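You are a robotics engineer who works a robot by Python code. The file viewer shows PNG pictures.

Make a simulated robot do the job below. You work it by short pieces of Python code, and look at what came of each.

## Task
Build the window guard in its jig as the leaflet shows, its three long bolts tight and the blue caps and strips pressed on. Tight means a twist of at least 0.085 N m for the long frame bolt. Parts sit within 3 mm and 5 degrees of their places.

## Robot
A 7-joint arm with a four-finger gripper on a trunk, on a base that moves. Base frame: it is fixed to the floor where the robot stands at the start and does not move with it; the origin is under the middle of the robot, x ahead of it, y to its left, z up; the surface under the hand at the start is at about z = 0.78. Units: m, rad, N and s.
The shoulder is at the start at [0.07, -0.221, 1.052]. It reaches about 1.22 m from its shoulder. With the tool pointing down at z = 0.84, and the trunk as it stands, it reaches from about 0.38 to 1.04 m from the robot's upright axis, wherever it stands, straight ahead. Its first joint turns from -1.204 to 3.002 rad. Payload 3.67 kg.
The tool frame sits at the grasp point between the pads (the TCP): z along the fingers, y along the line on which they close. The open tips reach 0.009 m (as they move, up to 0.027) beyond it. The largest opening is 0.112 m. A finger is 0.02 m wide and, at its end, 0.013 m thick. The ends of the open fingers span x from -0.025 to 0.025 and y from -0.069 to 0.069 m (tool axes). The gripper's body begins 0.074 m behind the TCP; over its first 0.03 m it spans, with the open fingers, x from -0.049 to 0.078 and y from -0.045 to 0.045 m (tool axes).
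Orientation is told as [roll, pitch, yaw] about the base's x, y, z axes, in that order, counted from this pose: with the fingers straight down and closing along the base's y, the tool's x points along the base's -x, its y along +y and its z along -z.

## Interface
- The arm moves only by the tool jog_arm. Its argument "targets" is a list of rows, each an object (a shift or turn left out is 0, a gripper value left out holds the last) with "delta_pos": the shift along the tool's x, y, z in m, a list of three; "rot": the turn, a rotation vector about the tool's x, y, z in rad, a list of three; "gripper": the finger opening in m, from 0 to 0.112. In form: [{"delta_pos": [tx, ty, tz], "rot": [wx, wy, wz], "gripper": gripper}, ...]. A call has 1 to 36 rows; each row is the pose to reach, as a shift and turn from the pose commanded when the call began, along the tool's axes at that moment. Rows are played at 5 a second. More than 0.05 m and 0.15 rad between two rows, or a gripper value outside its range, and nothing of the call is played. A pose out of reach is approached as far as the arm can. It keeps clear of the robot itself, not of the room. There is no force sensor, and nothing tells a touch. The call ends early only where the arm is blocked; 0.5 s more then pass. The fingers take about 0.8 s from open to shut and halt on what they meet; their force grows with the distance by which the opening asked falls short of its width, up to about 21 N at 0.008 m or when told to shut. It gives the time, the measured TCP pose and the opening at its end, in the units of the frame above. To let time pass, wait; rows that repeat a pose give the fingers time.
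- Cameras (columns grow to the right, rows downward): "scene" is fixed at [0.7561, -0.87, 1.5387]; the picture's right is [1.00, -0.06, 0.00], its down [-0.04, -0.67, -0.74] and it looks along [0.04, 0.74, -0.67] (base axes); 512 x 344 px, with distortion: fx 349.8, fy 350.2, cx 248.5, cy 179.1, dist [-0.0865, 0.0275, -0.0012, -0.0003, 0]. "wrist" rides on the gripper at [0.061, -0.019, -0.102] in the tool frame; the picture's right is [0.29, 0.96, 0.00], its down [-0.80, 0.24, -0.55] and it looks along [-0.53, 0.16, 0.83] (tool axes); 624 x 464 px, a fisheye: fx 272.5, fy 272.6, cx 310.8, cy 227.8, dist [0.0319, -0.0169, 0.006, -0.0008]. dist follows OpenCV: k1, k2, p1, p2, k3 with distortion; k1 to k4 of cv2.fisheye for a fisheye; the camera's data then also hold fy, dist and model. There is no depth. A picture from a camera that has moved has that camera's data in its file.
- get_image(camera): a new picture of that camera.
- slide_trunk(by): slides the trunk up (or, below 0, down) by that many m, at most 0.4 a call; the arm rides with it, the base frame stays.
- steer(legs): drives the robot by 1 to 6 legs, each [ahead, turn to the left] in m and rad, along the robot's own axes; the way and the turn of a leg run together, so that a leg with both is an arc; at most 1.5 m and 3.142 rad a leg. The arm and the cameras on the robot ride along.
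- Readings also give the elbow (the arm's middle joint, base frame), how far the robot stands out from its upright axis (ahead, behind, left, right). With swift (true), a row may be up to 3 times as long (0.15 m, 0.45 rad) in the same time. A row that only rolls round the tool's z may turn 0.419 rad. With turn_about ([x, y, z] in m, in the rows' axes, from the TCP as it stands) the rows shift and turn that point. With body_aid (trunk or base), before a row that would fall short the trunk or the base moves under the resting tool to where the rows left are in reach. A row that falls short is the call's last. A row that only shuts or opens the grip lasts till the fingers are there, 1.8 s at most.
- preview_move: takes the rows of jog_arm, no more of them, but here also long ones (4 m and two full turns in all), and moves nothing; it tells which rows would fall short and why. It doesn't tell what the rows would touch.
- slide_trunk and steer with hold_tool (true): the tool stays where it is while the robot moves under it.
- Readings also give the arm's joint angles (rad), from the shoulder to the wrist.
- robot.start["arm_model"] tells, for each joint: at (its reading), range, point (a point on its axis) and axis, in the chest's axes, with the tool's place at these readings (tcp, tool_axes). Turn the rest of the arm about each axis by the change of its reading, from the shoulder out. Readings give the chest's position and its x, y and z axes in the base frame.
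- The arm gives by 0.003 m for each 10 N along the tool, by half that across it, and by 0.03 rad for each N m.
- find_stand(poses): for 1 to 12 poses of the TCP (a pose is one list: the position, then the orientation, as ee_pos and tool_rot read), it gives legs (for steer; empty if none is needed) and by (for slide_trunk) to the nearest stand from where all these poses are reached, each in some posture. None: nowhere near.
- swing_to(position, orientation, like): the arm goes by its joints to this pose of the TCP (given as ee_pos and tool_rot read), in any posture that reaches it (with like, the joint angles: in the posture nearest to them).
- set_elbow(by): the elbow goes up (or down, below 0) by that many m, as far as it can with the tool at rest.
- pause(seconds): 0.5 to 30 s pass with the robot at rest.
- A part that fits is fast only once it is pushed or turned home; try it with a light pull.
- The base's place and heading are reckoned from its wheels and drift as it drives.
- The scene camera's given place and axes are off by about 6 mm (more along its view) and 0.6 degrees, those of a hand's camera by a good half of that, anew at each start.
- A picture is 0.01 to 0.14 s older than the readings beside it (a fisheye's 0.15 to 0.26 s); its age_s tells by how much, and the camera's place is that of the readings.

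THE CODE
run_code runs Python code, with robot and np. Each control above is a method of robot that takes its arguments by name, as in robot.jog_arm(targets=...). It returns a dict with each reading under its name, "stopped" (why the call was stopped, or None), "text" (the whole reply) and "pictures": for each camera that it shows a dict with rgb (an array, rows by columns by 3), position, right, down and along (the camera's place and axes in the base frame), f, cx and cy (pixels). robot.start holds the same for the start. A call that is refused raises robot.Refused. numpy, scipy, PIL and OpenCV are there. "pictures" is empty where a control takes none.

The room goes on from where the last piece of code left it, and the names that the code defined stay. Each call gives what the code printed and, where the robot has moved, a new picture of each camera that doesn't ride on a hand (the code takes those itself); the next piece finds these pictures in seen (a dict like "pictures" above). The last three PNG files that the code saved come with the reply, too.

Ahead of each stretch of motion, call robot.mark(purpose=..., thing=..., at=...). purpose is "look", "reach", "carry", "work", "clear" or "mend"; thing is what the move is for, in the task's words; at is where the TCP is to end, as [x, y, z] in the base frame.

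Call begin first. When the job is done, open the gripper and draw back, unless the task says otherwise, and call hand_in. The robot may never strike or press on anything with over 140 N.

Request:
begin()

```text
The code runs in /workdir/runs/start0.
clock: 0.0
ee_pos: [0.6344, -0.0483, 1.1171]
tool_rot: [0.0, 0.0, 0.0]
finger_gap: 0.112
joint angles: [2.875, 0.051, 0.393, 1.864, -0.168, -1.054, 0.452]
elbow: [0.2389, -0.2352, 1.5464]
trunk travel left (down, up): [-0.5, 0.34]
robot x, y, heading: [-0.0014, 0.0002, 0.001]
stands out: [0.699, 0.28, 0.3, 0.31]
chest position: [0.0005, 0.0, 1.0516]
chest axes: [[1.0, 0.0, -0.0001], [0.0, 1.0, 0.0002], [0.0001, -0.0002, 1.0]]
at 0 s; pictures: scene
```

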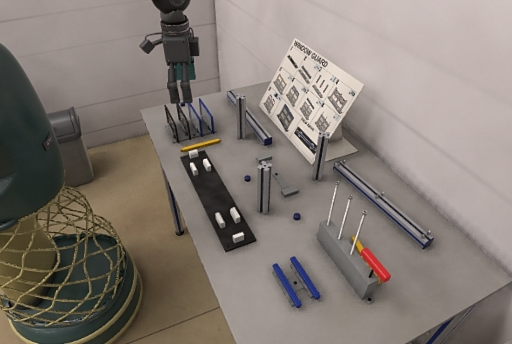

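```python
from PIL import Image
import cv2, json
print(robot.start.keys())
print(robot.start['arm_model'])
s=robot.get_image(camera='scene'); w=robot.get_image(camera='wrist')
print(s.keys()); 
for r in (s,w):
    for k,p in r['pictures'].items():
        print(k,{a:b for a,b in p.items() if a!='rgb'})
S0=s['pictures']['scene']; W0=w['pictures']['wrist']
Image.fromarray(S0['rgb']).resize((1536,1032),Image.LANCZOS).save('s.png')
Image.fromarray(W0['rgb']).resize((1248,928),Image.LANCZOS).save('w.png')
print(w['text'])
```

```text
dict_keys(['stopped', 'text', 'clock', 'ee_pos', 'tool_rot', 'finger_gap', 'joint angles', 'elbow', 'trunk travel left (down, up)', 'robot x, y, heading', 'stands out', 'chest position', 'chest axes', 'pictures', 'arm_model'])
{'at': [2.87491, 0.04974, 0.39305, 1.86331, -0.1679, -1.05453, 0.45239], 'range': [[-1.15192, 2.96706], [-0.40143, 2.56563], [-2.56563, 2.56563], [0.03491, 2.51327], [-2.86234, 2.86234], [-2.00713, 2.00713], [-3.00197, 3.00197]], 'point': [[0.0699, -0.1359, 0.0001], [0.0699, -0.2212, 0.0001], [0.1109, -0.229, 0.1505], [0.2394, -0.233, 0.4929], [0.3782, -0.1723, 0.4485], [0.6335, -0.0481, 0.2875], [0.6336, -0.0481, 0.2325]], 'axis': [[0.0, -1.0, 0.0002], [0.9647, -0.0001, -0.2634], [0.263, -0.0496, 0.9635], [-0.3573, 0.9227, 0.145], [0.7822, 0.3805, -0.4933], [0.4376, -0.8992, 0.0003], [0.0005, -0.0001, -1.0]], 'slides': [False, False, False, False, False, False, False], 'tcp': [0.6336, -0.0481, 0.066], 'tool_axes': [[-1.0, -0.0005, -0.0005], [-0.0005, 1.0, -0.0001], [0.0005, -0.0001, -1.0]]}
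dict_keys(['stopped', 'text', 'taken', 'pictures'])
scene {'position': array([ 0.7561, -0.87  ,  1.5387]), 'right': array([ 0.9984, -0.0569,  0.    ]), 'down': array([-0.038 , -0.6661, -0.7449]), 'along': array([ 0.0424,  0.7437, -0.6672]), 'f': 349.8, 'cx': 248.5, 'cy': 179.1, 'fy': 350.2, 'dist': array([-0.0865,  0.0275, -0.0012, -0.0003,  0.    ]), 'model': 'radial', 'age_s': 0.069}
wrist {'position': array([ 0.5732, -0.0672,  1.2201]), 'right': array([-0.289 ,  0.9574,  0.0013]), 'down': array([0.7969, 0.2398, 0.5545]), 'along': array([ 0.5305,  0.1613, -0.8322]), 'f': 272.5, 'cx': 310.8, 'cy': 227.8, 'fy': 272.6, 'dist': array([ 0.0319, -0.0169,  0.006 , -0.0008]), 'model': 'fisheye', 'age_s': 0.227}
taken
at 0 s; pictures: s.png, w.png
```

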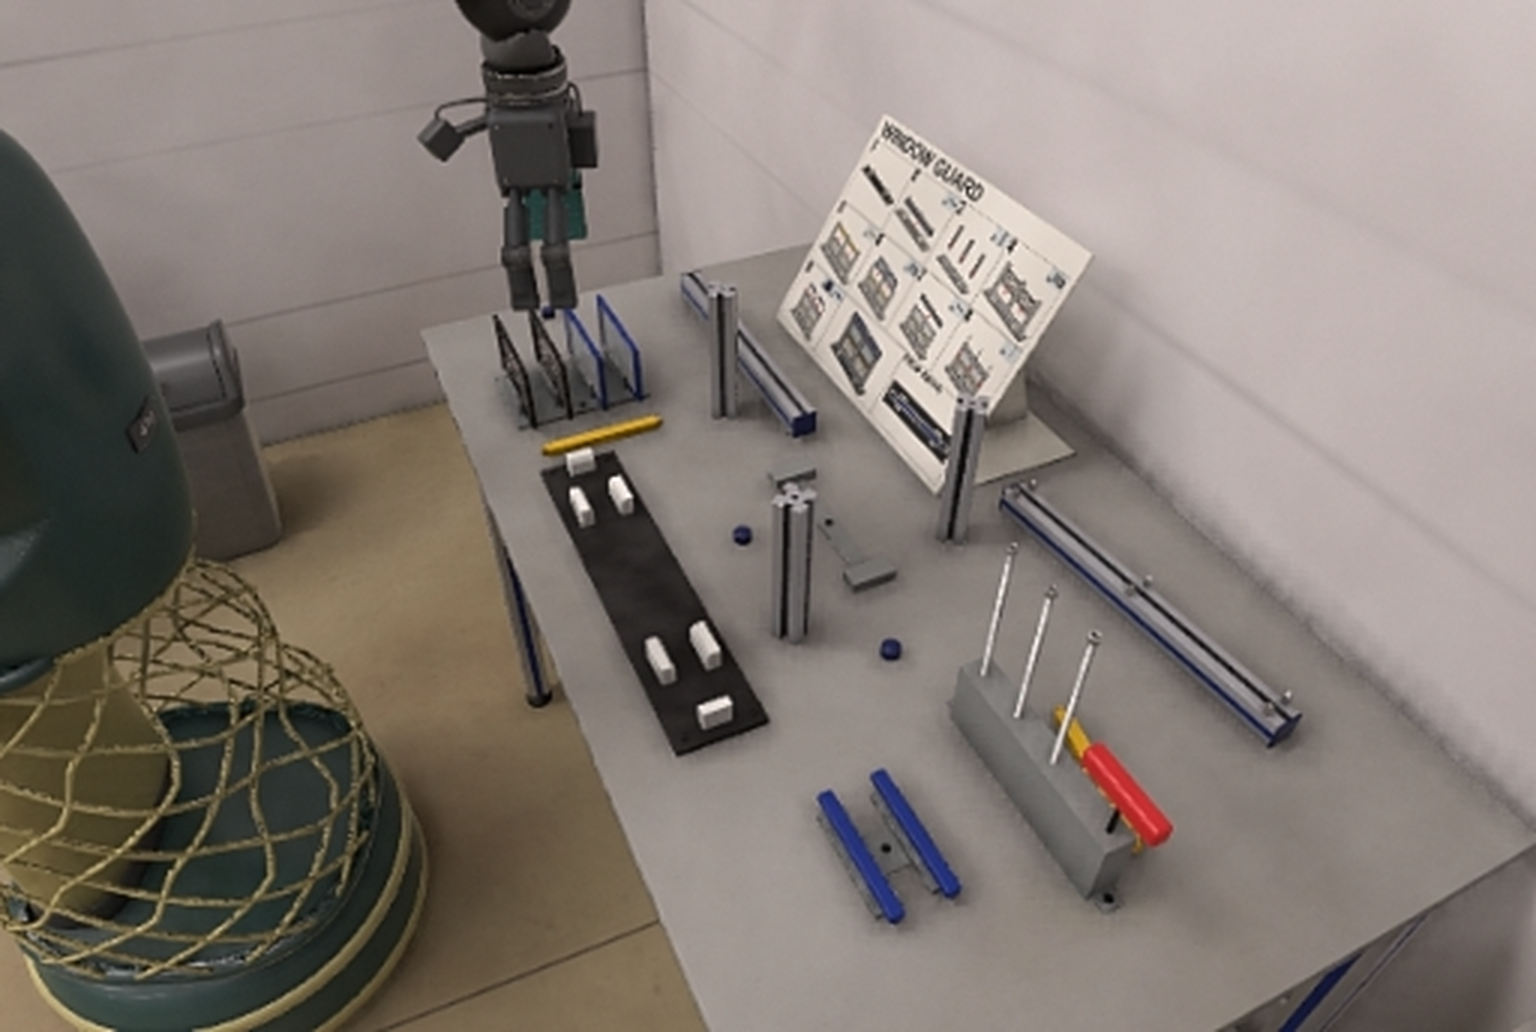

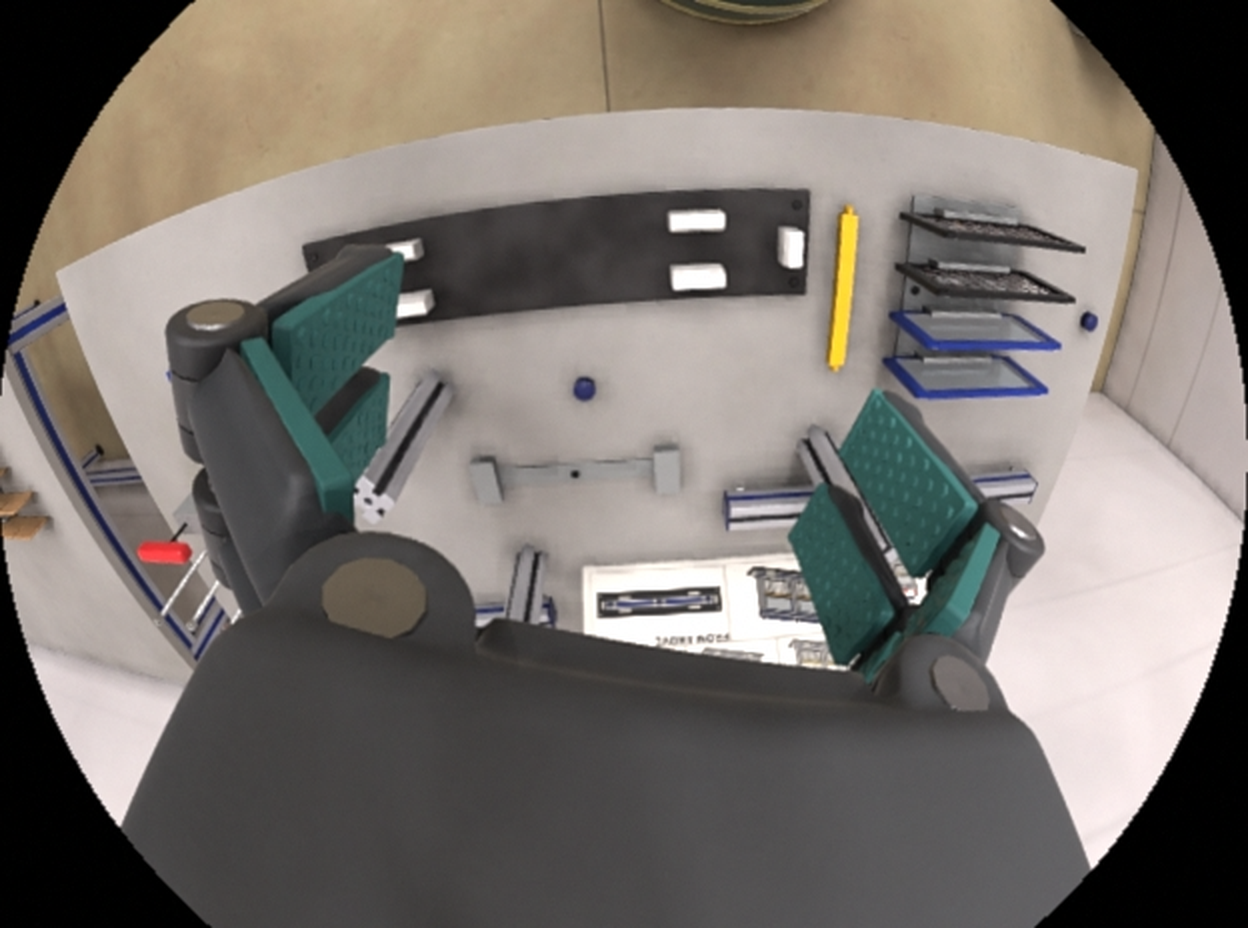

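```python
lib = r'''
import numpy as np, cv2
from PIL import Image, ImageDraw
from scipy.spatial.transform import Rotation as Rot
def camR(p): return np.array([p['right'],p['down'],p['along']],float).T
def Kof(p): return np.array([[p['f'],0,p['cx']],[0,p['fy'],p['cy']],[0,0,1.]])
def proj(p,X):
    X=np.atleast_2d(np.array(X,float)); c=(X-p['position'])@camR(p)
    d=p['dist']
    if p['model']=='fisheye':
        r=np.hypot(c[:,0],c[:,1]); th=np.arctan2(r,c[:,2])
        td=th*(1+d[0]*th**2+d[1]*th**4+d[2]*th**6+d[3]*th**8); s=td/np.maximum(r,1e-12)
        x=c[:,0]*s; y=c[:,1]*s
    else:
        a=c[:,0]/c[:,2]; b=c[:,1]/c[:,2]; r2=a*a+b*b; k=1+d[0]*r2+d[1]*r2**2+d[4]*r2**3
        x=a*k+2*d[2]*a*b+d[3]*(r2+2*a*a); y=b*k+d[2]*(r2+2*b*b)+2*d[3]*a*b
    return np.stack([p['f']*x+p['cx'],p['fy']*y+p['cy']],1)
def ray(p,uv):
    uv=np.atleast_2d(np.array(uv,float)); d=p['dist']
    x=(uv[:,0]-p['cx'])/p['f']; y=(uv[:,1]-p['cy'])/p['fy']
    if p['model']=='fisheye':
        td=np.hypot(x,y); th=td.copy()
        for i in range(20): th=td/(1+d[0]*th**2+d[1]*th**4+d[2]*th**6+d[3]*th**8)
        s=np.sin(th)/np.maximum(td,1e-12); c=np.stack([x*s,y*s,np.cos(th)],1)
    else:
        u=cv2.undistortPoints(uv.reshape(-1,1,2),Kof(p),np.array(d)).reshape(-1,2)
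        c=np.c_[u,np.ones(len(u))]; c/=np.linalg.norm(c,axis=1)[:,None]
    return c@camR(p).T
def onz(p,uv,z):
    r=ray(p,uv); t=(z-p['position'][2])/r[:,2]; o=p['position']+r*t[:,None]
    return o[0] if len(o)==1 else o
def tri(obs):
    A=np.zeros((3,3)); b=np.zeros(3)
    for p,uv in obs:
        r=ray(p,uv)[0]; M=np.eye(3)-np.outer(r,r); A+=M; b+=M@p['position']
    X=np.linalg.solve(A,b)
    return X,[np.round(proj(p,X)[0]-uv,1) for p,uv in obs]
def crop(p,box,sc,name=None,grid=0,pts=None):
    x0,y0,x1,y1=box
    im=Image.fromarray(p['rgb']).crop(box).resize((int((x1-x0)*sc),int((y1-y0)*sc)),Image.BICUBIC)
    d=ImageDraw.Draw(im)
    if grid:
        for x in range((x0//grid+1)*grid,x1,grid):
            X=(x-x0+.5)*sc; d.line([X,0,X,8],fill=(255,0,0)); d.text((X+2,8),str(x),fill=(255,0,0))
            for y in range((y0//grid+1)*grid,y1,grid):
                Y=(y-y0+.5)*sc; d.ellipse([X-1,Y-1,X+1,Y+1],fill=(255,0,0))
        for y in range((y0//grid+1)*grid,y1,grid):
            Y=(y-y0+.5)*sc; d.line([0,Y,8,Y],fill=(255,0,0)); d.text((9,Y-5),str(y),fill=(255,0,0))
    if pts is not None:
        for u,v in proj(p,pts):
            X=(u-x0+.5)*sc;Y=(v-y0+.5)*sc; d.ellipse([X-2,Y-2,X+2,Y+2],fill=(0,255,0))
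    if name: im.save(name)
    return im
def plane(p,o,ex,ey,w,h,res):
    # picture of plane: o + ex*i*res + ey*j*res
    i,j=np.meshgrid(np.arange(int(w/res)),np.arange(int(h/res)))
    X=np.array(o)+i[...,None]*res*np.array(ex)+j[...,None]*res*np.array(ey)
    uv=proj(p,X.reshape(-1,3)).reshape(*i.shape,2).astype(np.float32)
    return cv2.remap(p['rgb'],uv[...,0],uv[...,1],cv2.INTER_CUBIC)
R0=np.diag([-1.,1,-1])
def R_of(rpy): return Rot.from_euler('xyz',rpy).as_matrix()@R0
def rpy_of(R): return Rot.from_matrix(R@R0.T).as_euler('xyz')
'''
open('lib.py','w').write(lib); exec(lib)
np.set_printoptions(precision=4,suppress=True,linewidth=160)
# common points
pairs={'cap1':((742,535),(584,388)),'jig fr corner':((614,451),(806,293)),'jig nl corner':((542,470),(809,190)),
'yel near':((543,451),(850,207)),'yel far':((662,421),(835,371)),'post mid top':((795,494),(371,502)),'leaf bl':((780,318),(None)),'leaf br':((937,492),(583,566)),'screw':((828,523),(575,474)),'cap3':((548,313),(1089,321))}
for k,(a,b) in pairs.items():
    a=(np.array(a)+.5)/3-.5
    if b is None: print(k,onz(S0,a,0.78)); continue
    b=(np.array(b)+.5)/2-.5
    print(k,tri([(S0,a),(W0,b)]))
# top-down
im=plane(S0,[1.25,0.55,0.78],[0,-1,0],[-1,0,0],1.2,0.85,0.001)
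Image.fromarray(im).save('a.png')
im=plane(W0,[1.25,0.55,0.78],[0,-1,0],[-1,0,0],1.2,0.85,0.001)
Image.fromarray(im).save('b.png')
crop(S0,(250,30,380,175),8,'c.png')
```

```text
cap1 (array([ 0.7943, -0.0345,  0.7897]), [array([-1.4,  1.1]), array([0.4, 3.2])])
jig fr corner (array([0.6516, 0.1165, 0.7949]), [array([-1.6,  0.8]), array([0.1, 3.7])])
jig nl corner (array([0.5715, 0.082 , 0.7994]), [array([-1.5,  0.4]), array([-0.3,  3.3])])
yel near (array([0.5699, 0.1195, 0.7983]), [array([-1.3,  0.4]), array([-0.3,  2.8])])
yel far (array([0.7083, 0.1762, 0.792 ]), [array([-1.2,  1. ]), array([0.3, 3.2])])
post mid top (array([ 0.8351, -0.1657,  0.9519]), [array([-1.4,  1.4]), array([0.6, 3.8])])
leaf bl [0.8785 0.4408 0.78  ]
leaf br (array([1.0158, 0.0225, 0.7869]), [array([-1.7,  2.2]), array([0.8, 4. ])])
screw (array([ 0.8892, -0.0187,  0.7874]), [array([-1.3,  1.3]), array([0.5, 3. ])])
cap3 (array([0.5504, 0.4183, 0.8087]), [array([-1.3,  0.8]), array([0.1, 3.1])])
at 0 s; pictures: a.png, b.png, c.png
```

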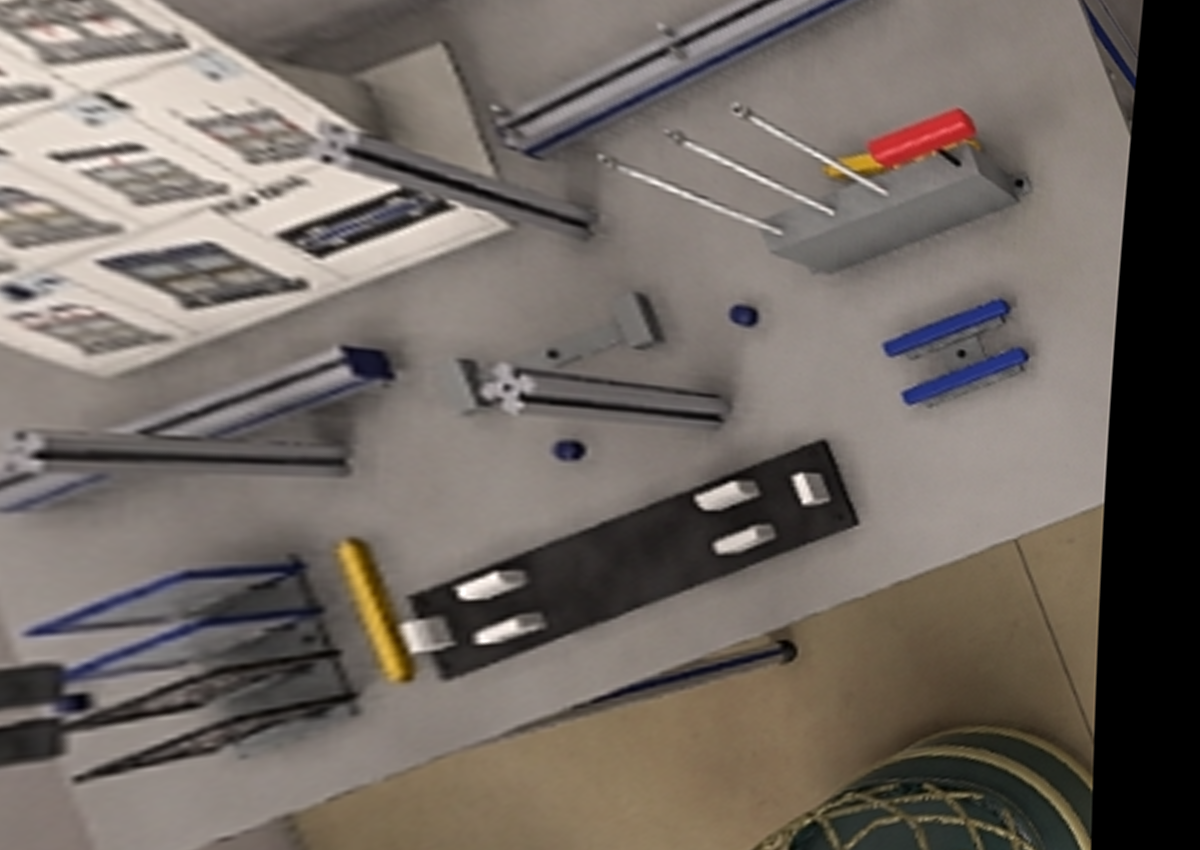

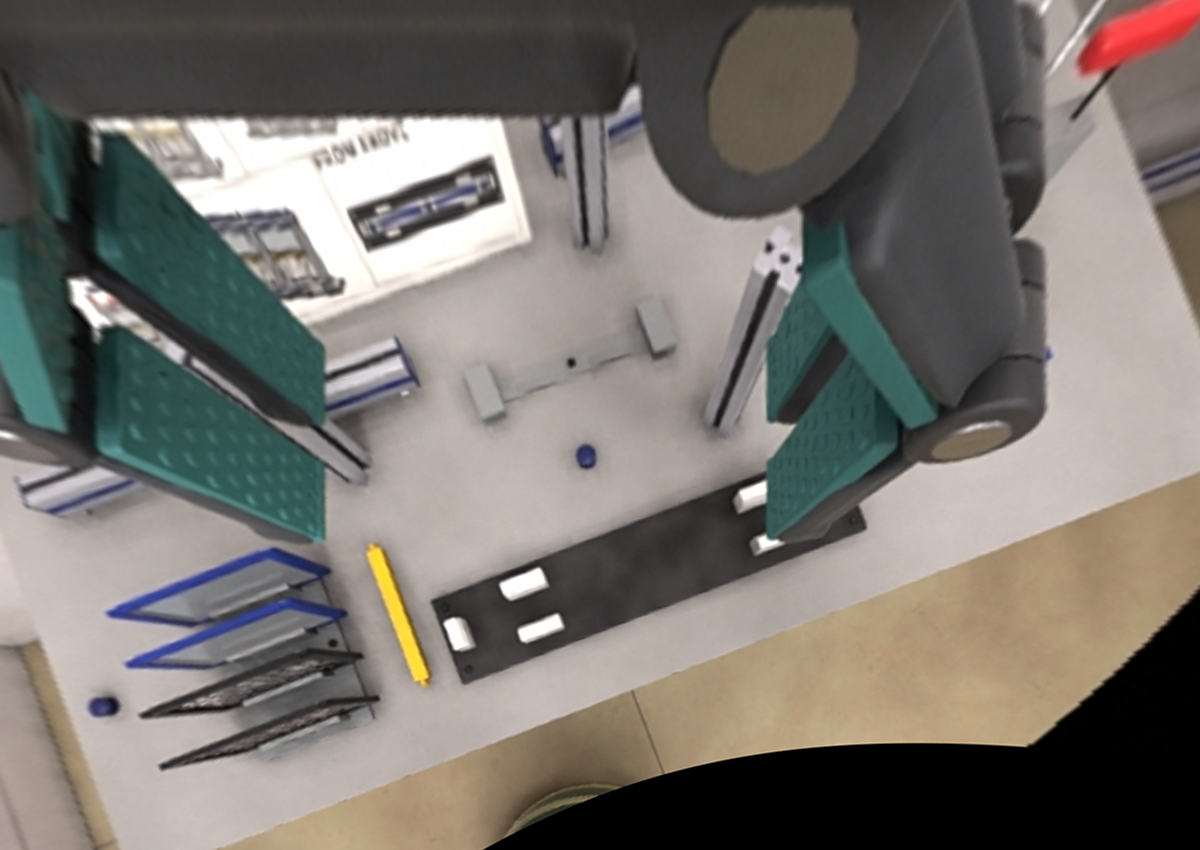

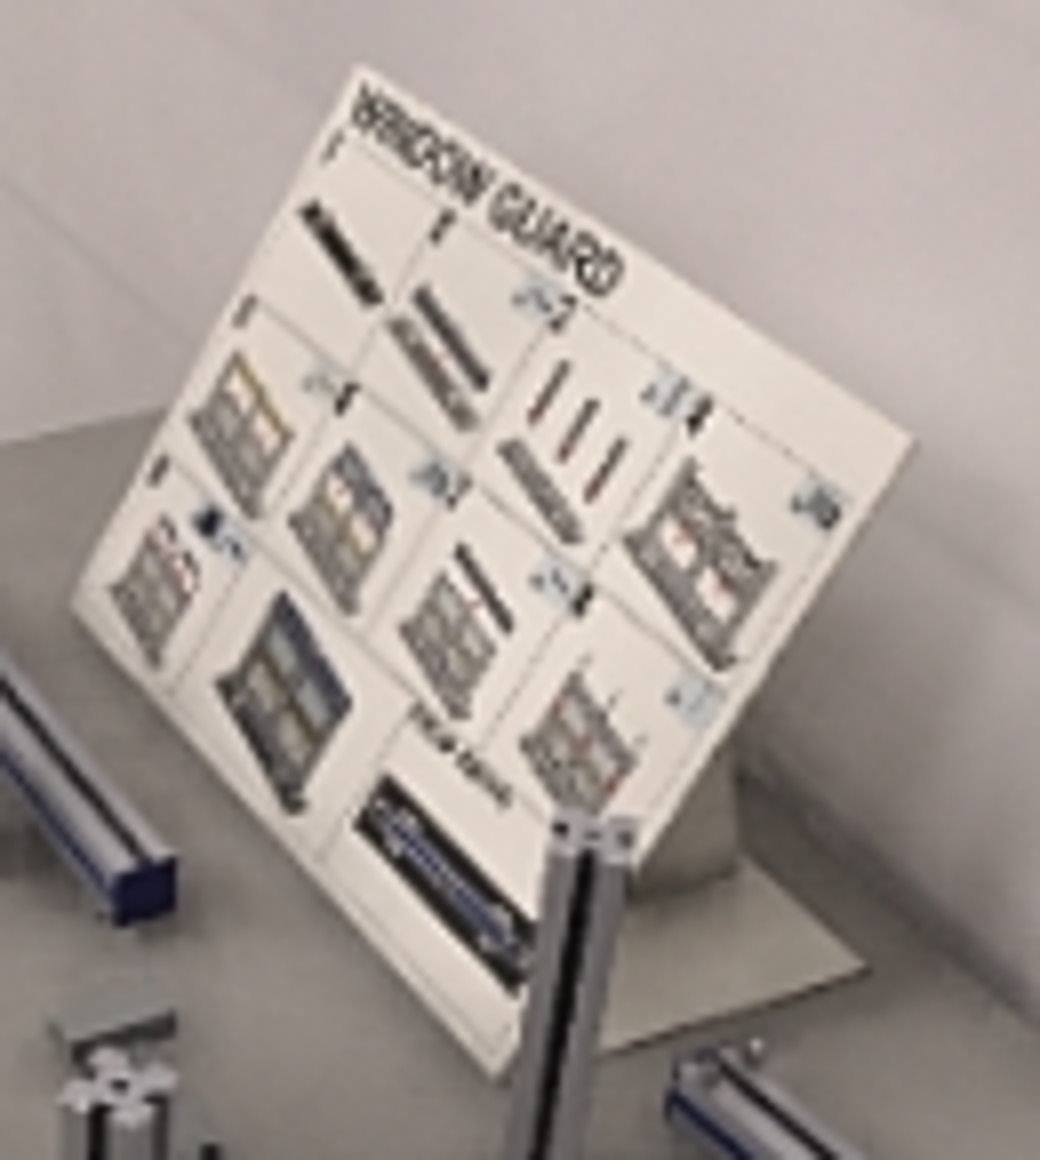

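```python
lib2=r'''
AM=robot.start['arm_model']
Q0=np.array(AM['at']); AX=np.array(AM['axis']); AX/=np.linalg.norm(AX,axis=1)[:,None]; PT=np.array(AM['point']); RNG=np.array(AM['range'])
TCP0=np.array(AM['tcp']); RT0=np.array(AM['tool_axes']).T
def fk(q,full=False):
    R=np.eye(3); t=np.zeros(3); axs=[];pts=[]
    for i in range(7):
        axs.append(R@AX[i]); pts.append(R@PT[i]+t)
        Ri=Rot.from_rotvec(AX[i]*(q[i]-Q0[i])).as_matrix()
        t=t+R@(PT[i]-Ri@PT[i]); R=R@Ri
    p=R@TCP0+t; Rt=R@RT0
    if full: return p,Rt,np.array(axs),np.array(pts)
    return p,Rt
def ik(p,R,q0,n=80):
    q=np.array(q0,float)
    for it in range(n):
        pp,RR,axs,pts=fk(q,True)
        e=np.r_[p-pp,0.3*Rot.from_matrix(R@RR.T).as_rotvec()]
        if np.linalg.norm(e)<2e-4: break
        J=np.r_[np.cross(axs,pp-pts).T,0.3*axs.T]
        for k in range(3):
            dq=J.T@np.linalg.solve(J@J.T+1e-4*np.eye(6),e)
            bad=((q<=RNG[:,0]+.021)&(dq<0))|((q>=RNG[:,1]-.021)&(dq>0))
            if not bad.any(): break
            J=J.copy(); J[:,bad]=0
        m=np.abs(dq).max()
        if m>.3: dq*=.3/m
        q=np.clip(q+dq,RNG[:,0]+.02,RNG[:,1]-.02)
    return q,np.linalg.norm(e)
'''
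exec(lib2); open('lib2.py','w').write(lib2)
def s3(u,v): return (np.array([u,v])+.5)/3-.5
def w2(u,v): return (np.array([u,v])+.5)/2-.5
for P,pp in ((S0,[s3(678,753),s3(542,470),s3(768,720),s3(614,451)]),(W0,[w2(303,245),w2(809,190)])):
    X=onz(P,pp,0.786); print(X, np.arctan2(-(X[1]-X[0])[0],(X[1]-X[0])[1]))
phi=0.37
def tab(X): 
    X=np.array(X); c,s=np.cos(phi),np.sin(phi); return np.array([c*X[0]+s*X[1],-s*X[0]+c*X[1],X[2]])
for k,uv,z in [('rrail l',(1010,500),.80),('rrail r',(1285,730),.80),('lrail l',(690,280),.80),('lrail r',(803,425),.795),('edge1',(420,330),.78),('edge2',(708,1028),.78),('bolt1',(986,675),.85),('bolt3',(1055,762),.85),('key',(1112,830),.85),('postL',(724,412),.78),('postM',(790,635),.78),('postR',(951,535),.78),('leg',(540,700),0),('corner',(1530,845),.78)]:
    X=onz(S0,s3(*uv),z); print(k,X,tab(X))
crop(S0,(300,150,450,310),7,'a.png',grid=10)
crop(S0,(150,80,300,200),8,'b.png',grid=10)
crop(W0,(340,80,560,290),5,'c.png',grid=20)
```

```text
[[ 0.7278 -0.3096  0.786 ]
 [ 0.5732  0.1012  0.786 ]
 [ 0.8093 -0.2775  0.786 ]
 [ 0.6557  0.1328  0.786 ]] 0.3599525957094338
[[ 0.7191 -0.3118  0.786 ]
 [ 0.5661  0.0852  0.786 ]] 0.3677803366369458
rrail l [ 1.0977 -0.      0.8   ] [ 1.0234 -0.3969  0.8   ]
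rrail r [ 1.2696 -0.331   0.8   ] [ 1.064  -0.7677  0.8   ]
lrail l [0.7527 0.523  0.8   ] [0.8909 0.2154 0.8   ]
lrail r [0.8832 0.1598 0.795 ] [ 0.8812 -0.1704  0.795 ]
edge1 [0.3695 0.4408 0.78  ] [0.5039 0.2774 0.78  ]
edge2 [ 0.7465 -0.5513  0.78  ] [ 0.4966 -0.784   0.78  ]
bolt1 [ 0.9963 -0.2907  0.85  ] [ 0.8238 -0.6313  0.85  ]
bolt3 [ 1.0317 -0.3849  0.85  ] [ 0.8227 -0.7319  0.85  ]
key [ 1.0586 -0.4502  0.85  ] [ 0.8242 -0.8026  0.85  ]
postL [0.7897 0.2138 0.78  ] [ 0.8135 -0.0862  0.78  ]
postM [ 0.8389 -0.1689  0.78  ] [ 0.7211 -0.4609  0.78  ]
postR [ 1.0274 -0.0317  0.78  ] [ 0.9464 -0.4011  0.78  ]
leg [0.4395 0.4116 0.    ] [0.5586 0.2249 0.    ]
corner [ 1.4455 -0.4519  0.78  ] [ 1.1843 -0.9441  0.78  ]
at 0 s; pictures: a.png, b.png, c.png
```

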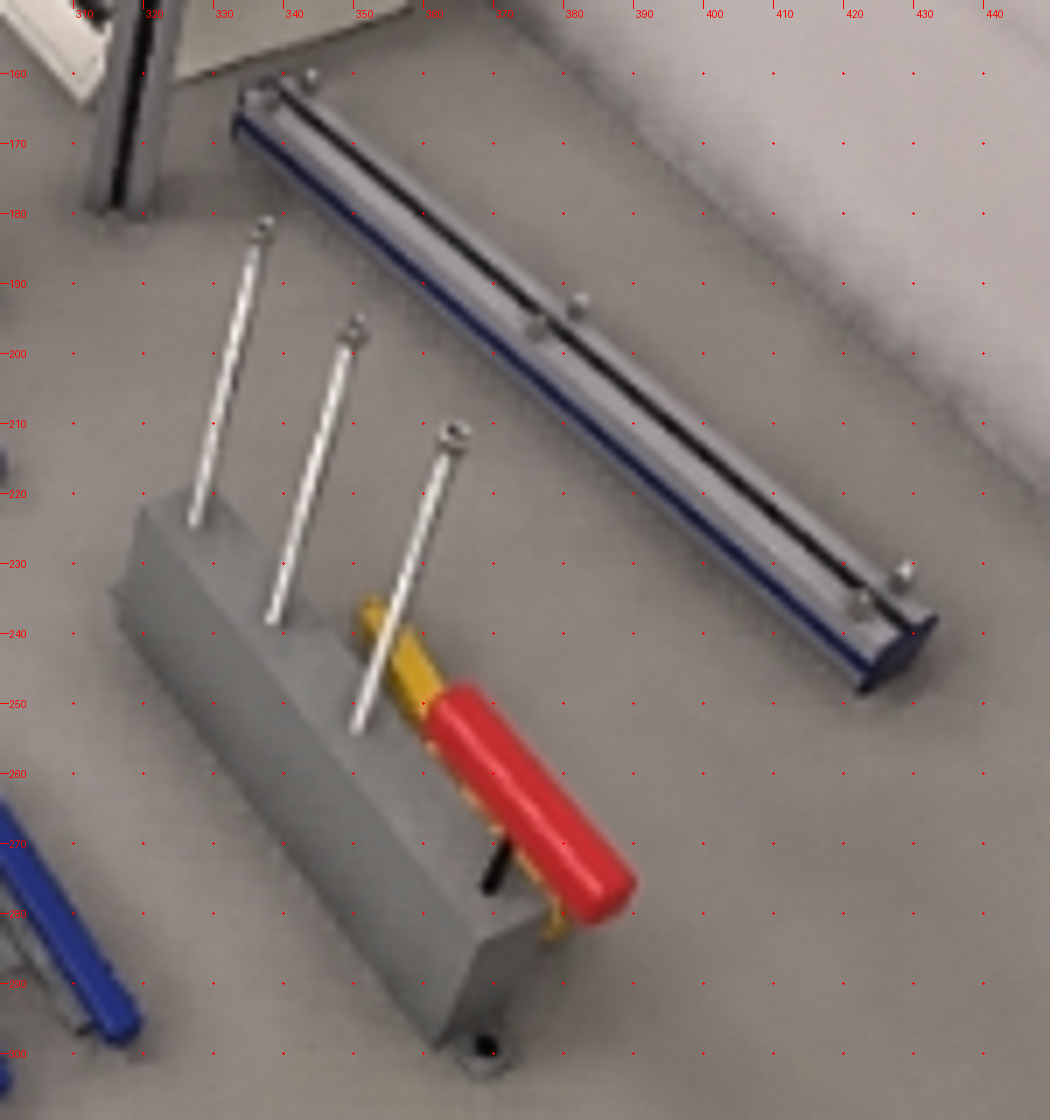

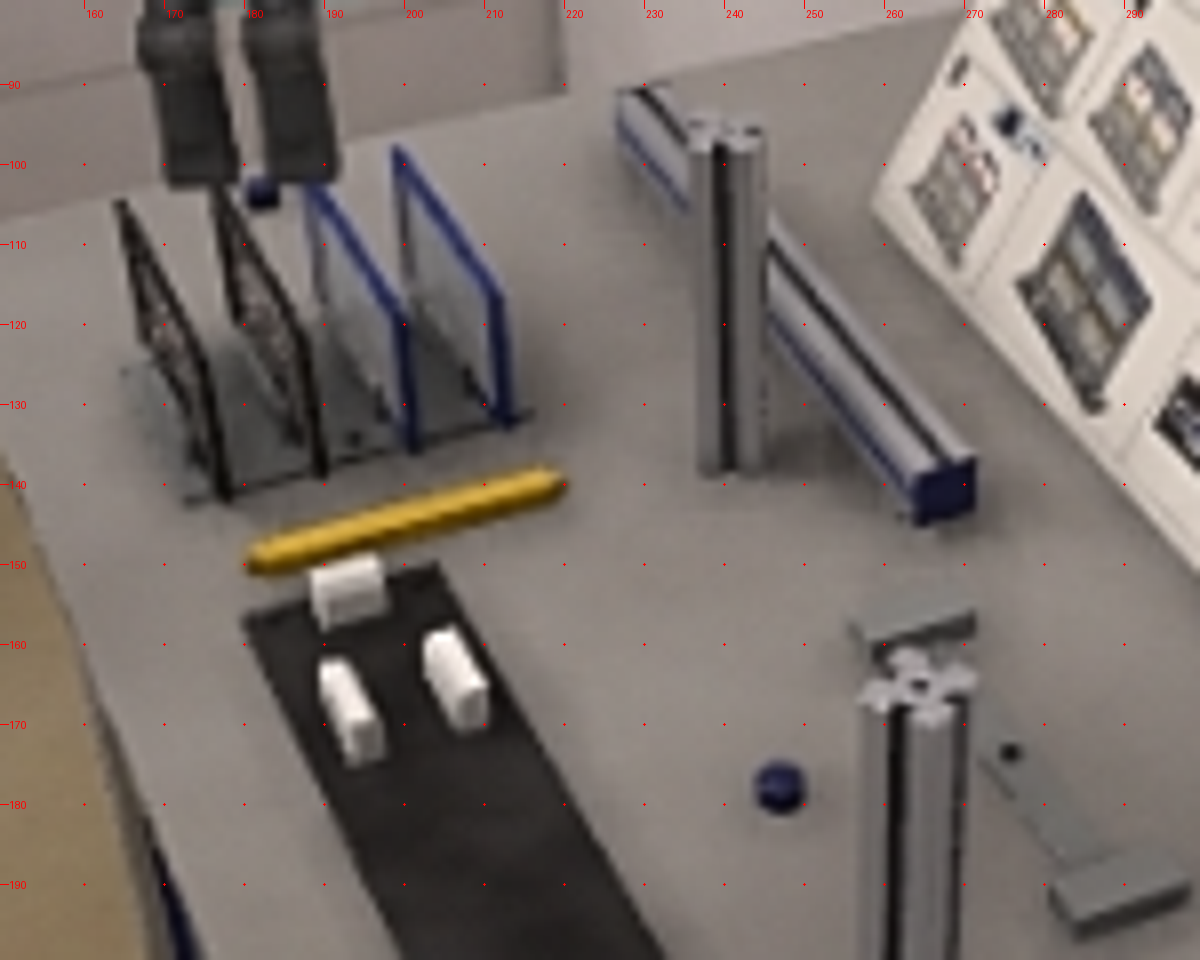

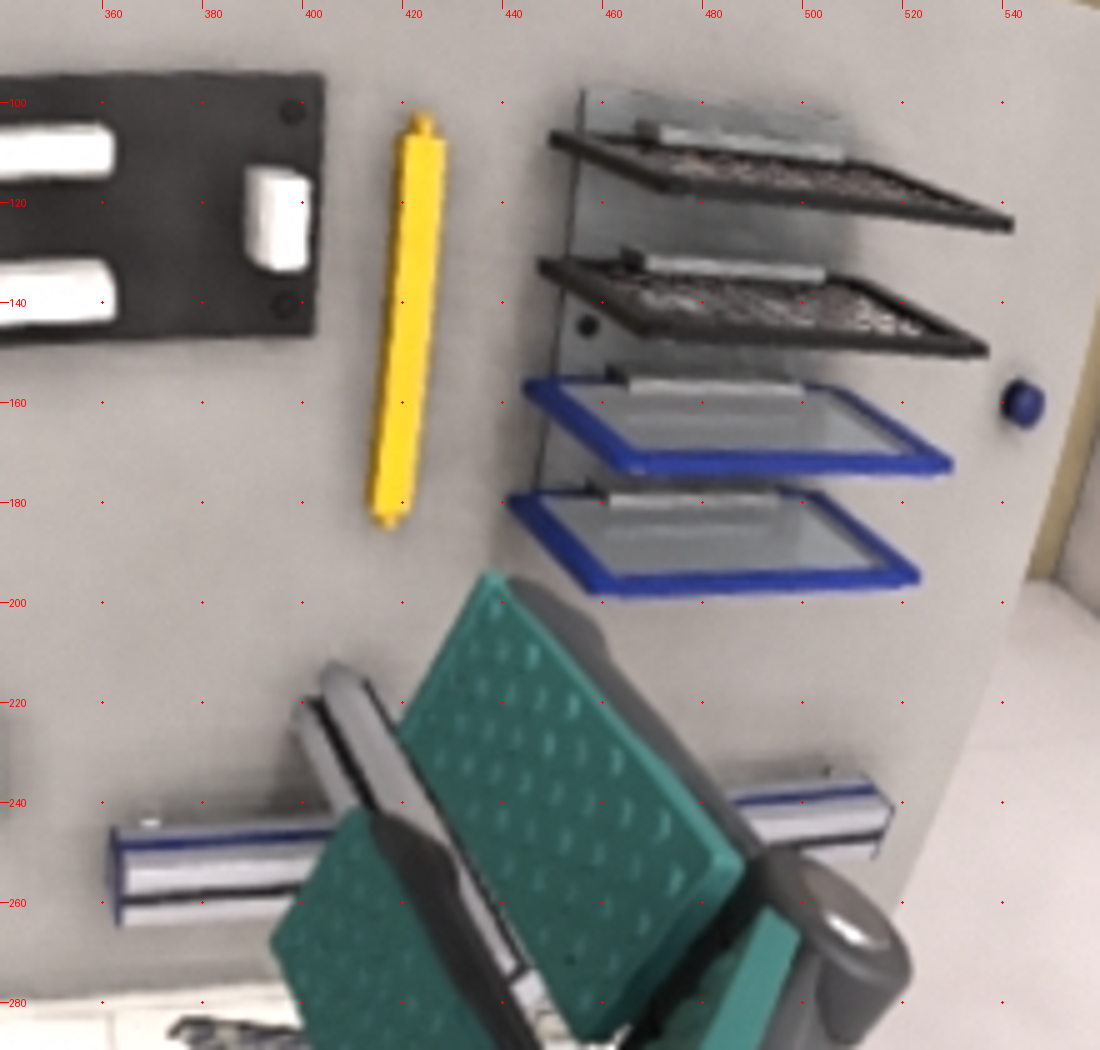

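```python
robot.mark(purpose='reach',thing='bottom rail (stand squarely at the table)',at=[0.757,0.208,1.117])
r=robot.steer(legs=[[0.15,0.364]])
print(r['text'])
W1=robot.get_image(camera='wrist')['pictures']['wrist']
crop(W1,(0,0,624,464),2,'w.png')
LAST=r
```

```text
clock: 1.8
ee_pos: [0.7551, 0.2079, 1.1171]
tool_rot: [0.0, 0.002, 0.364]
finger_gap: 0.112
joint angles: [2.875, 0.049, 0.393, 1.862, -0.168, -1.054, 0.452]
elbow: [0.4521, -0.1047, 1.5453]
trunk travel left (down, up): [-0.5, 0.34]
robot x, y, heading: [0.146, 0.0269, 0.367]
stands out: [0.7, 0.28, 0.3, 0.31]
chest position: [0.145, 0.0272, 1.0524]
chest axes: [[0.9343, 0.3564, -0.001], [-0.3564, 0.9343, -0.0002], [0.0008, 0.0005, 1.0]]
at 2 s; pictures: scene, w.png
```

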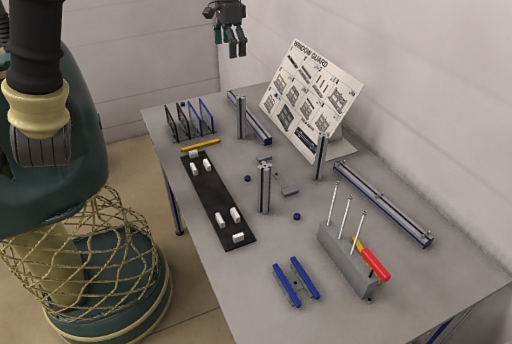

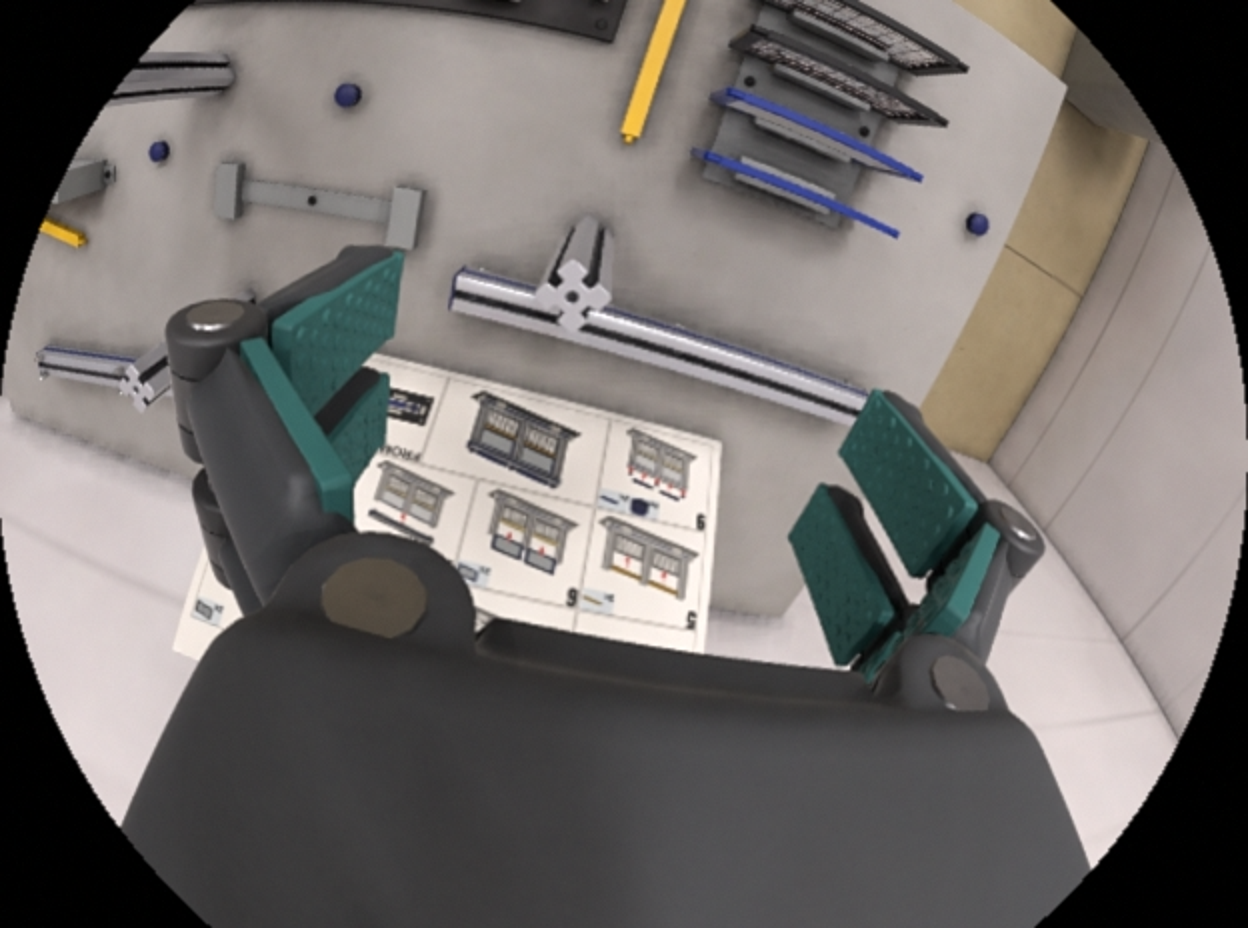

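```python
lib3=r'''
from scipy.spatial.transform import Slerp
PHI=0.364
TW=Rot.from_euler('z',PHI).as_matrix()   # table axes in base
def W(a): return np.array(a,float)@TW.T
def T(x): return np.array(x,float)@TW
def RT(yaw=0,pitch=0,roll=0):  # tool orientation, table axes
    return TW@Rot.from_euler('xyz',[roll,pitch,yaw]).as_matrix()@R0
class St: pass
def meas(r): return np.array(r['ee_pos'],float),R_of(r['tool_rot'])
def report(r):
    p,R=meas(r)
    print('t',r['clock'],'stop',r['stopped'],'pos(T)',T(p),'err mm',np.round(T(p-St.p)*1000,1),'rot err mrad',np.round(T(Rot.from_matrix(R@St.R.T).as_rotvec())*1000,1),'gap',r['finger_gap'],'q',r['joint angles'],'trunk',r['trunk travel left (down, up)'])
def rows_of(poses):
    rows=[]
    for p,R,g in poses:
        d={'delta_pos':[float(x) for x in St.R.T@(p-St.p)],'rot':[float(x) for x in Rot.from_matrix(St.R.T@R).as_rotvec()]}
        if g is not None: d['gripper']=float(g)
        rows.append(d)
    return rows
def path(wps,step=0.04,astep=0.13,rnd=0.0):
    # wps: (pos in table axes, R or None, gripper or None[, step]); corners are rounded by rnd
    P=[St.p];Rs=[St.R];G=[St.g];ST=[]
    for w in wps:
        P.append(W(w[0])); Rs.append(Rs[-1] if len(w)<2 or w[1] is None else w[1]); G.append(G[-1] if len(w)<3 or w[2] is None else w[2]); ST.append(w[3] if len(w)>3 else step)
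    n=[]
    for i in range(len(wps)):
        rv=Rot.from_matrix(Rs[i].T@Rs[i+1]).as_rotvec(); ang=np.linalg.norm(rv)
        n.append(max(1,int(np.ceil(max(np.linalg.norm(P[i+1]-P[i])/ST[i],ang/astep)-1e-6))))
    out=[];corner=[]
    for i in range(len(wps)):
        sl=Slerp([0,1],Rot.from_matrix([Rs[i],Rs[i+1]]))
        for k in range(1,n[i]+1):
            s=k/n[i]; g=G[i]+(G[i+1]-G[i])*s
            out.append([P[i]+(P[i+1]-P[i])*s,sl(s).as_matrix(),G[i+1] if G[i+1]!=G[i] or True else None])
        corner.append(len(out)-1)
    if rnd:
        pp=[o[0].copy() for o in out]
        for c in corner[:-1]:
            a=pp[c-1] if c>0 else St.p; m=(a+pp[c+1])/2-pp[c]; L=np.linalg.norm(m)
            if L>1e-6: out[c][0]=pp[c]+m*min(0.5,rnd/L)
    return out
def play(poses,quiet=False,**kw):
    r=None
    while poses:
        k=len(poses) if len(poses)<=36 else 30
        part,poses=poses[:k],poses[k:]
        r=robot.jog_arm(targets=rows_of(part),**kw)
        St.p,St.R=part[-1][0].copy(),part[-1][1].copy()
        if part[-1][2] is not None: St.g=part[-1][2]
        St.last=r; St.log.append((St.p.copy(),St.R.copy(),St.g,{k:v for k,v in r.items() if k!='pictures'}))
        if r['stopped']: print('STOPPED',r['text']); break
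    if not quiet: report(r)
    return r
def go(wps,step=0.04,astep=0.13,rnd=0.0,**kw): return play(path(wps,step,astep,rnd),**kw)
def prev(wps,step=0.04,astep=0.13):
    ps=path(wps,10,1.5); r=robot.preview_move(targets=rows_of(ps)); print(r['text'])
def grip(g,**kw): return play([[St.p,St.R,g]],**kw)
def mark(purpose,thing,at): robot.mark(purpose=purpose,thing=thing,at=[float(x) for x in W(at)])
PICS={}
def shot(name,cam='wrist',n=3,save=None):
    ps=[robot.get_image(camera=cam)['pictures'][cam] for i in range(n+1)][1:]
    p=dict(ps[-1]); p['rgb']=np.round(np.mean([q['rgb'].astype(float) for q in ps],0)).astype(np.uint8)
    p['cmd']=(St.p.copy(),St.R.copy()); p['meas']=meas(St.last); p['raw']={k:np.array(p[k]) for k in ('position','right','down','along')}
    PICS[name]=p
    if 'fix' in globals(): fix(p)
    if save: crop(p,(0,0,p['rgb'].shape[1],p['rgb'].shape[0]),2,save)
    return p
'''
open('lib3.py','w').write(lib3); exec(lib3)
St.p,St.R=meas(LAST); St.R=RT(0); St.g=0.112; St.last=LAST; St.log=[]
print(LAST['ee_pos'],LAST['tool_rot'])
W1=shot('w1'); S1=shot('s1','scene',8)
print(T(tri([(S0,s3(778,318)),(W1,w2(722,441))])[0]),T(tri([(S0,s3(1093,253)),(W1,w2(173,650))])[0]), T(tri([(S0,s3(722,290)),(W1,w2(572,297))])[0]))
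prev([([0.95,-0.10,1.03],RT(0,-0.87))])
```

```text
[0.7551, 0.2079, 1.1171] [0.0, 0.002, 0.364]
[0.9542 0.0714 0.7962] [ 1.1089 -0.3411  1.0501] [ 0.8053 -0.0956  0.958 ]
every row is in reach
at 2 s; pictures: scene
```

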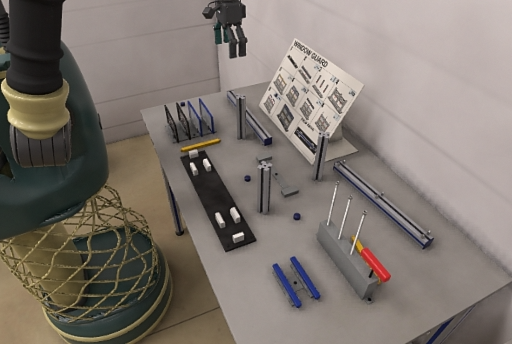

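```python
mark('look','leaflet',[0.975,-0.05,1.015])
go([([0.975,-0.05,1.015],RT(0,-0.87))])
A=shot('lA',n=6,save='w.png')
up=W([0.513,0,0.858]); 
def leaf(p,name,res=0.0004): Image.fromarray(plane(p,W([1.118,0.085,1.065]),W([0,-1,0]),-up,0.44,0.335,res)).save(name)
leaf(A,'a.png')
```

```text
t 5.1 stop None pos(T) [ 0.975  -0.0493  1.0128] err mm [ 0.   0.7 -2.2] rot err mrad [ 2.6  7.  -2. ] gap 0.112 q [2.501, 0.199, 0.6, 1.92, -1.932, -0.661, 1.868] trunk [-0.5, 0.34]
at 5 s; pictures: scene, w.png, a.png
```

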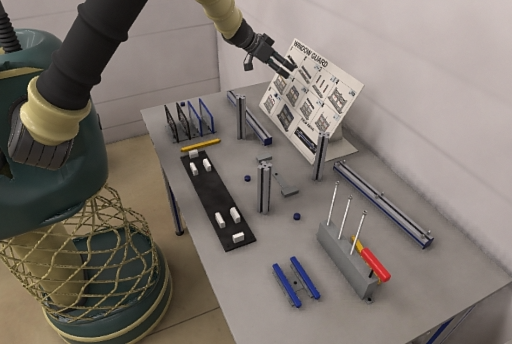

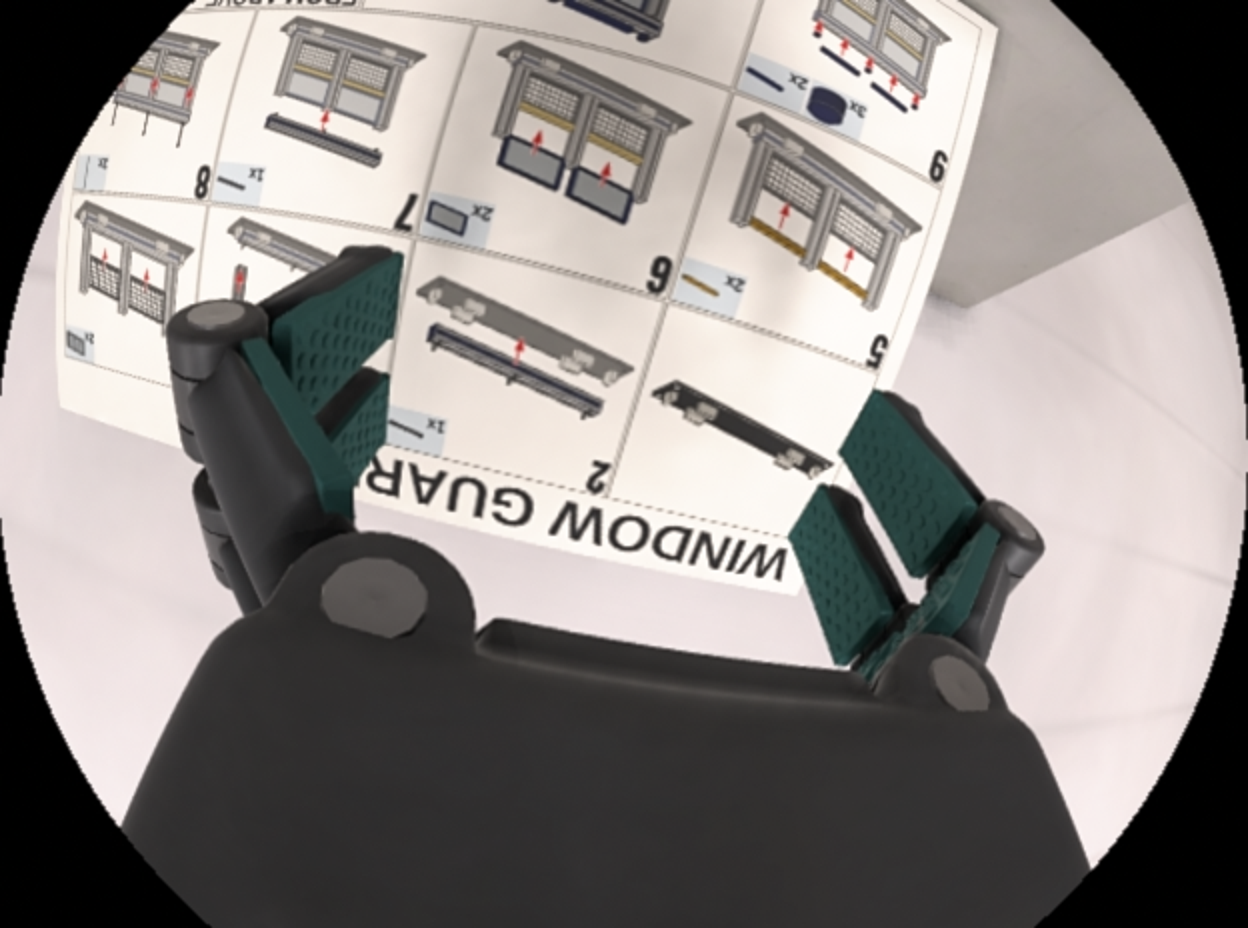

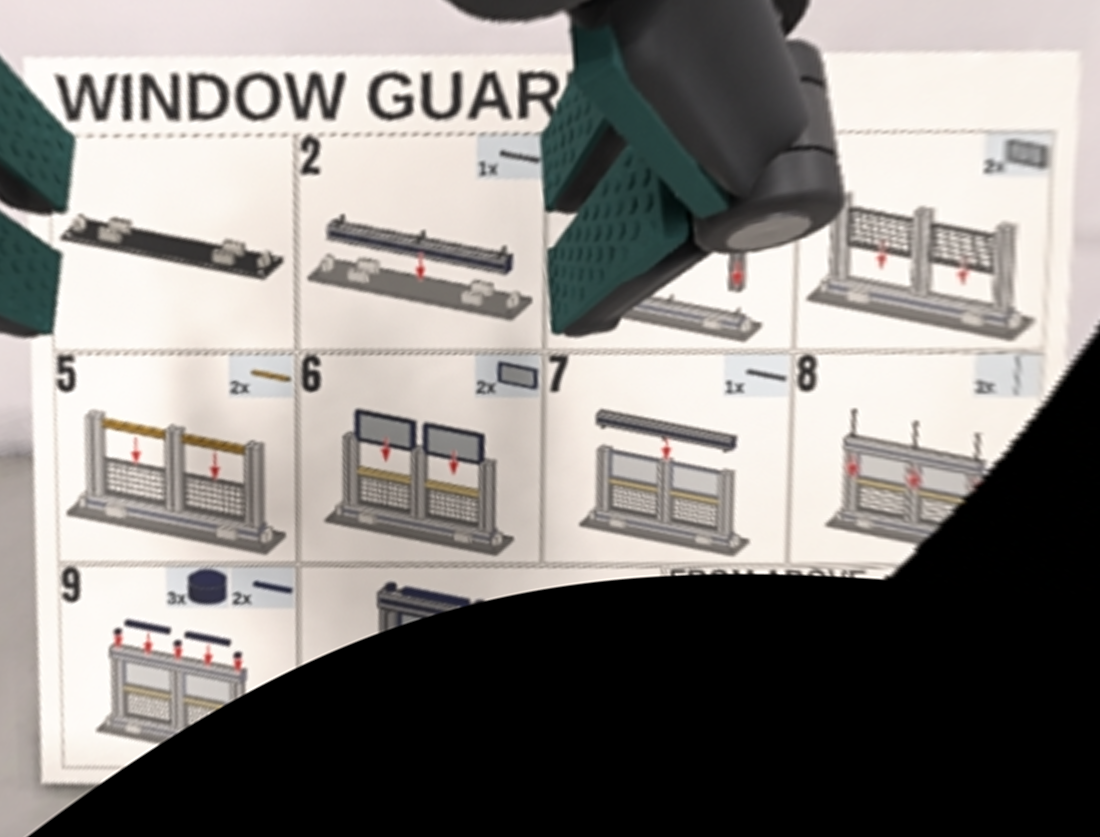

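```python
mark('look','leaflet',[0.965,-0.215,0.99])
go([([0.965,-0.215,0.99],RT(0,-0.55))])
B=shot('lB',n=6,save='w.png')
leaf(B,'a.png')
Image.fromarray(plane(B,W([1.118,-0.02,1.065])-up*0.21,W([0,-1,0]),-up,0.33,0.12,0.00022)).save('b.png')
```

```text
t 6.7 stop None pos(T) [ 0.9617 -0.2145  0.9899] err mm [-3.3  0.5 -0.1] rot err mrad [ 1.7 -2.   6. ] gap 0.112 q [2.522, 0.473, 0.501, 1.89, -1.398, -0.649, 1.127] trunk [-0.5, 0.34]
at 7 s; pictures: scene, w.png, a.png, b.png
```

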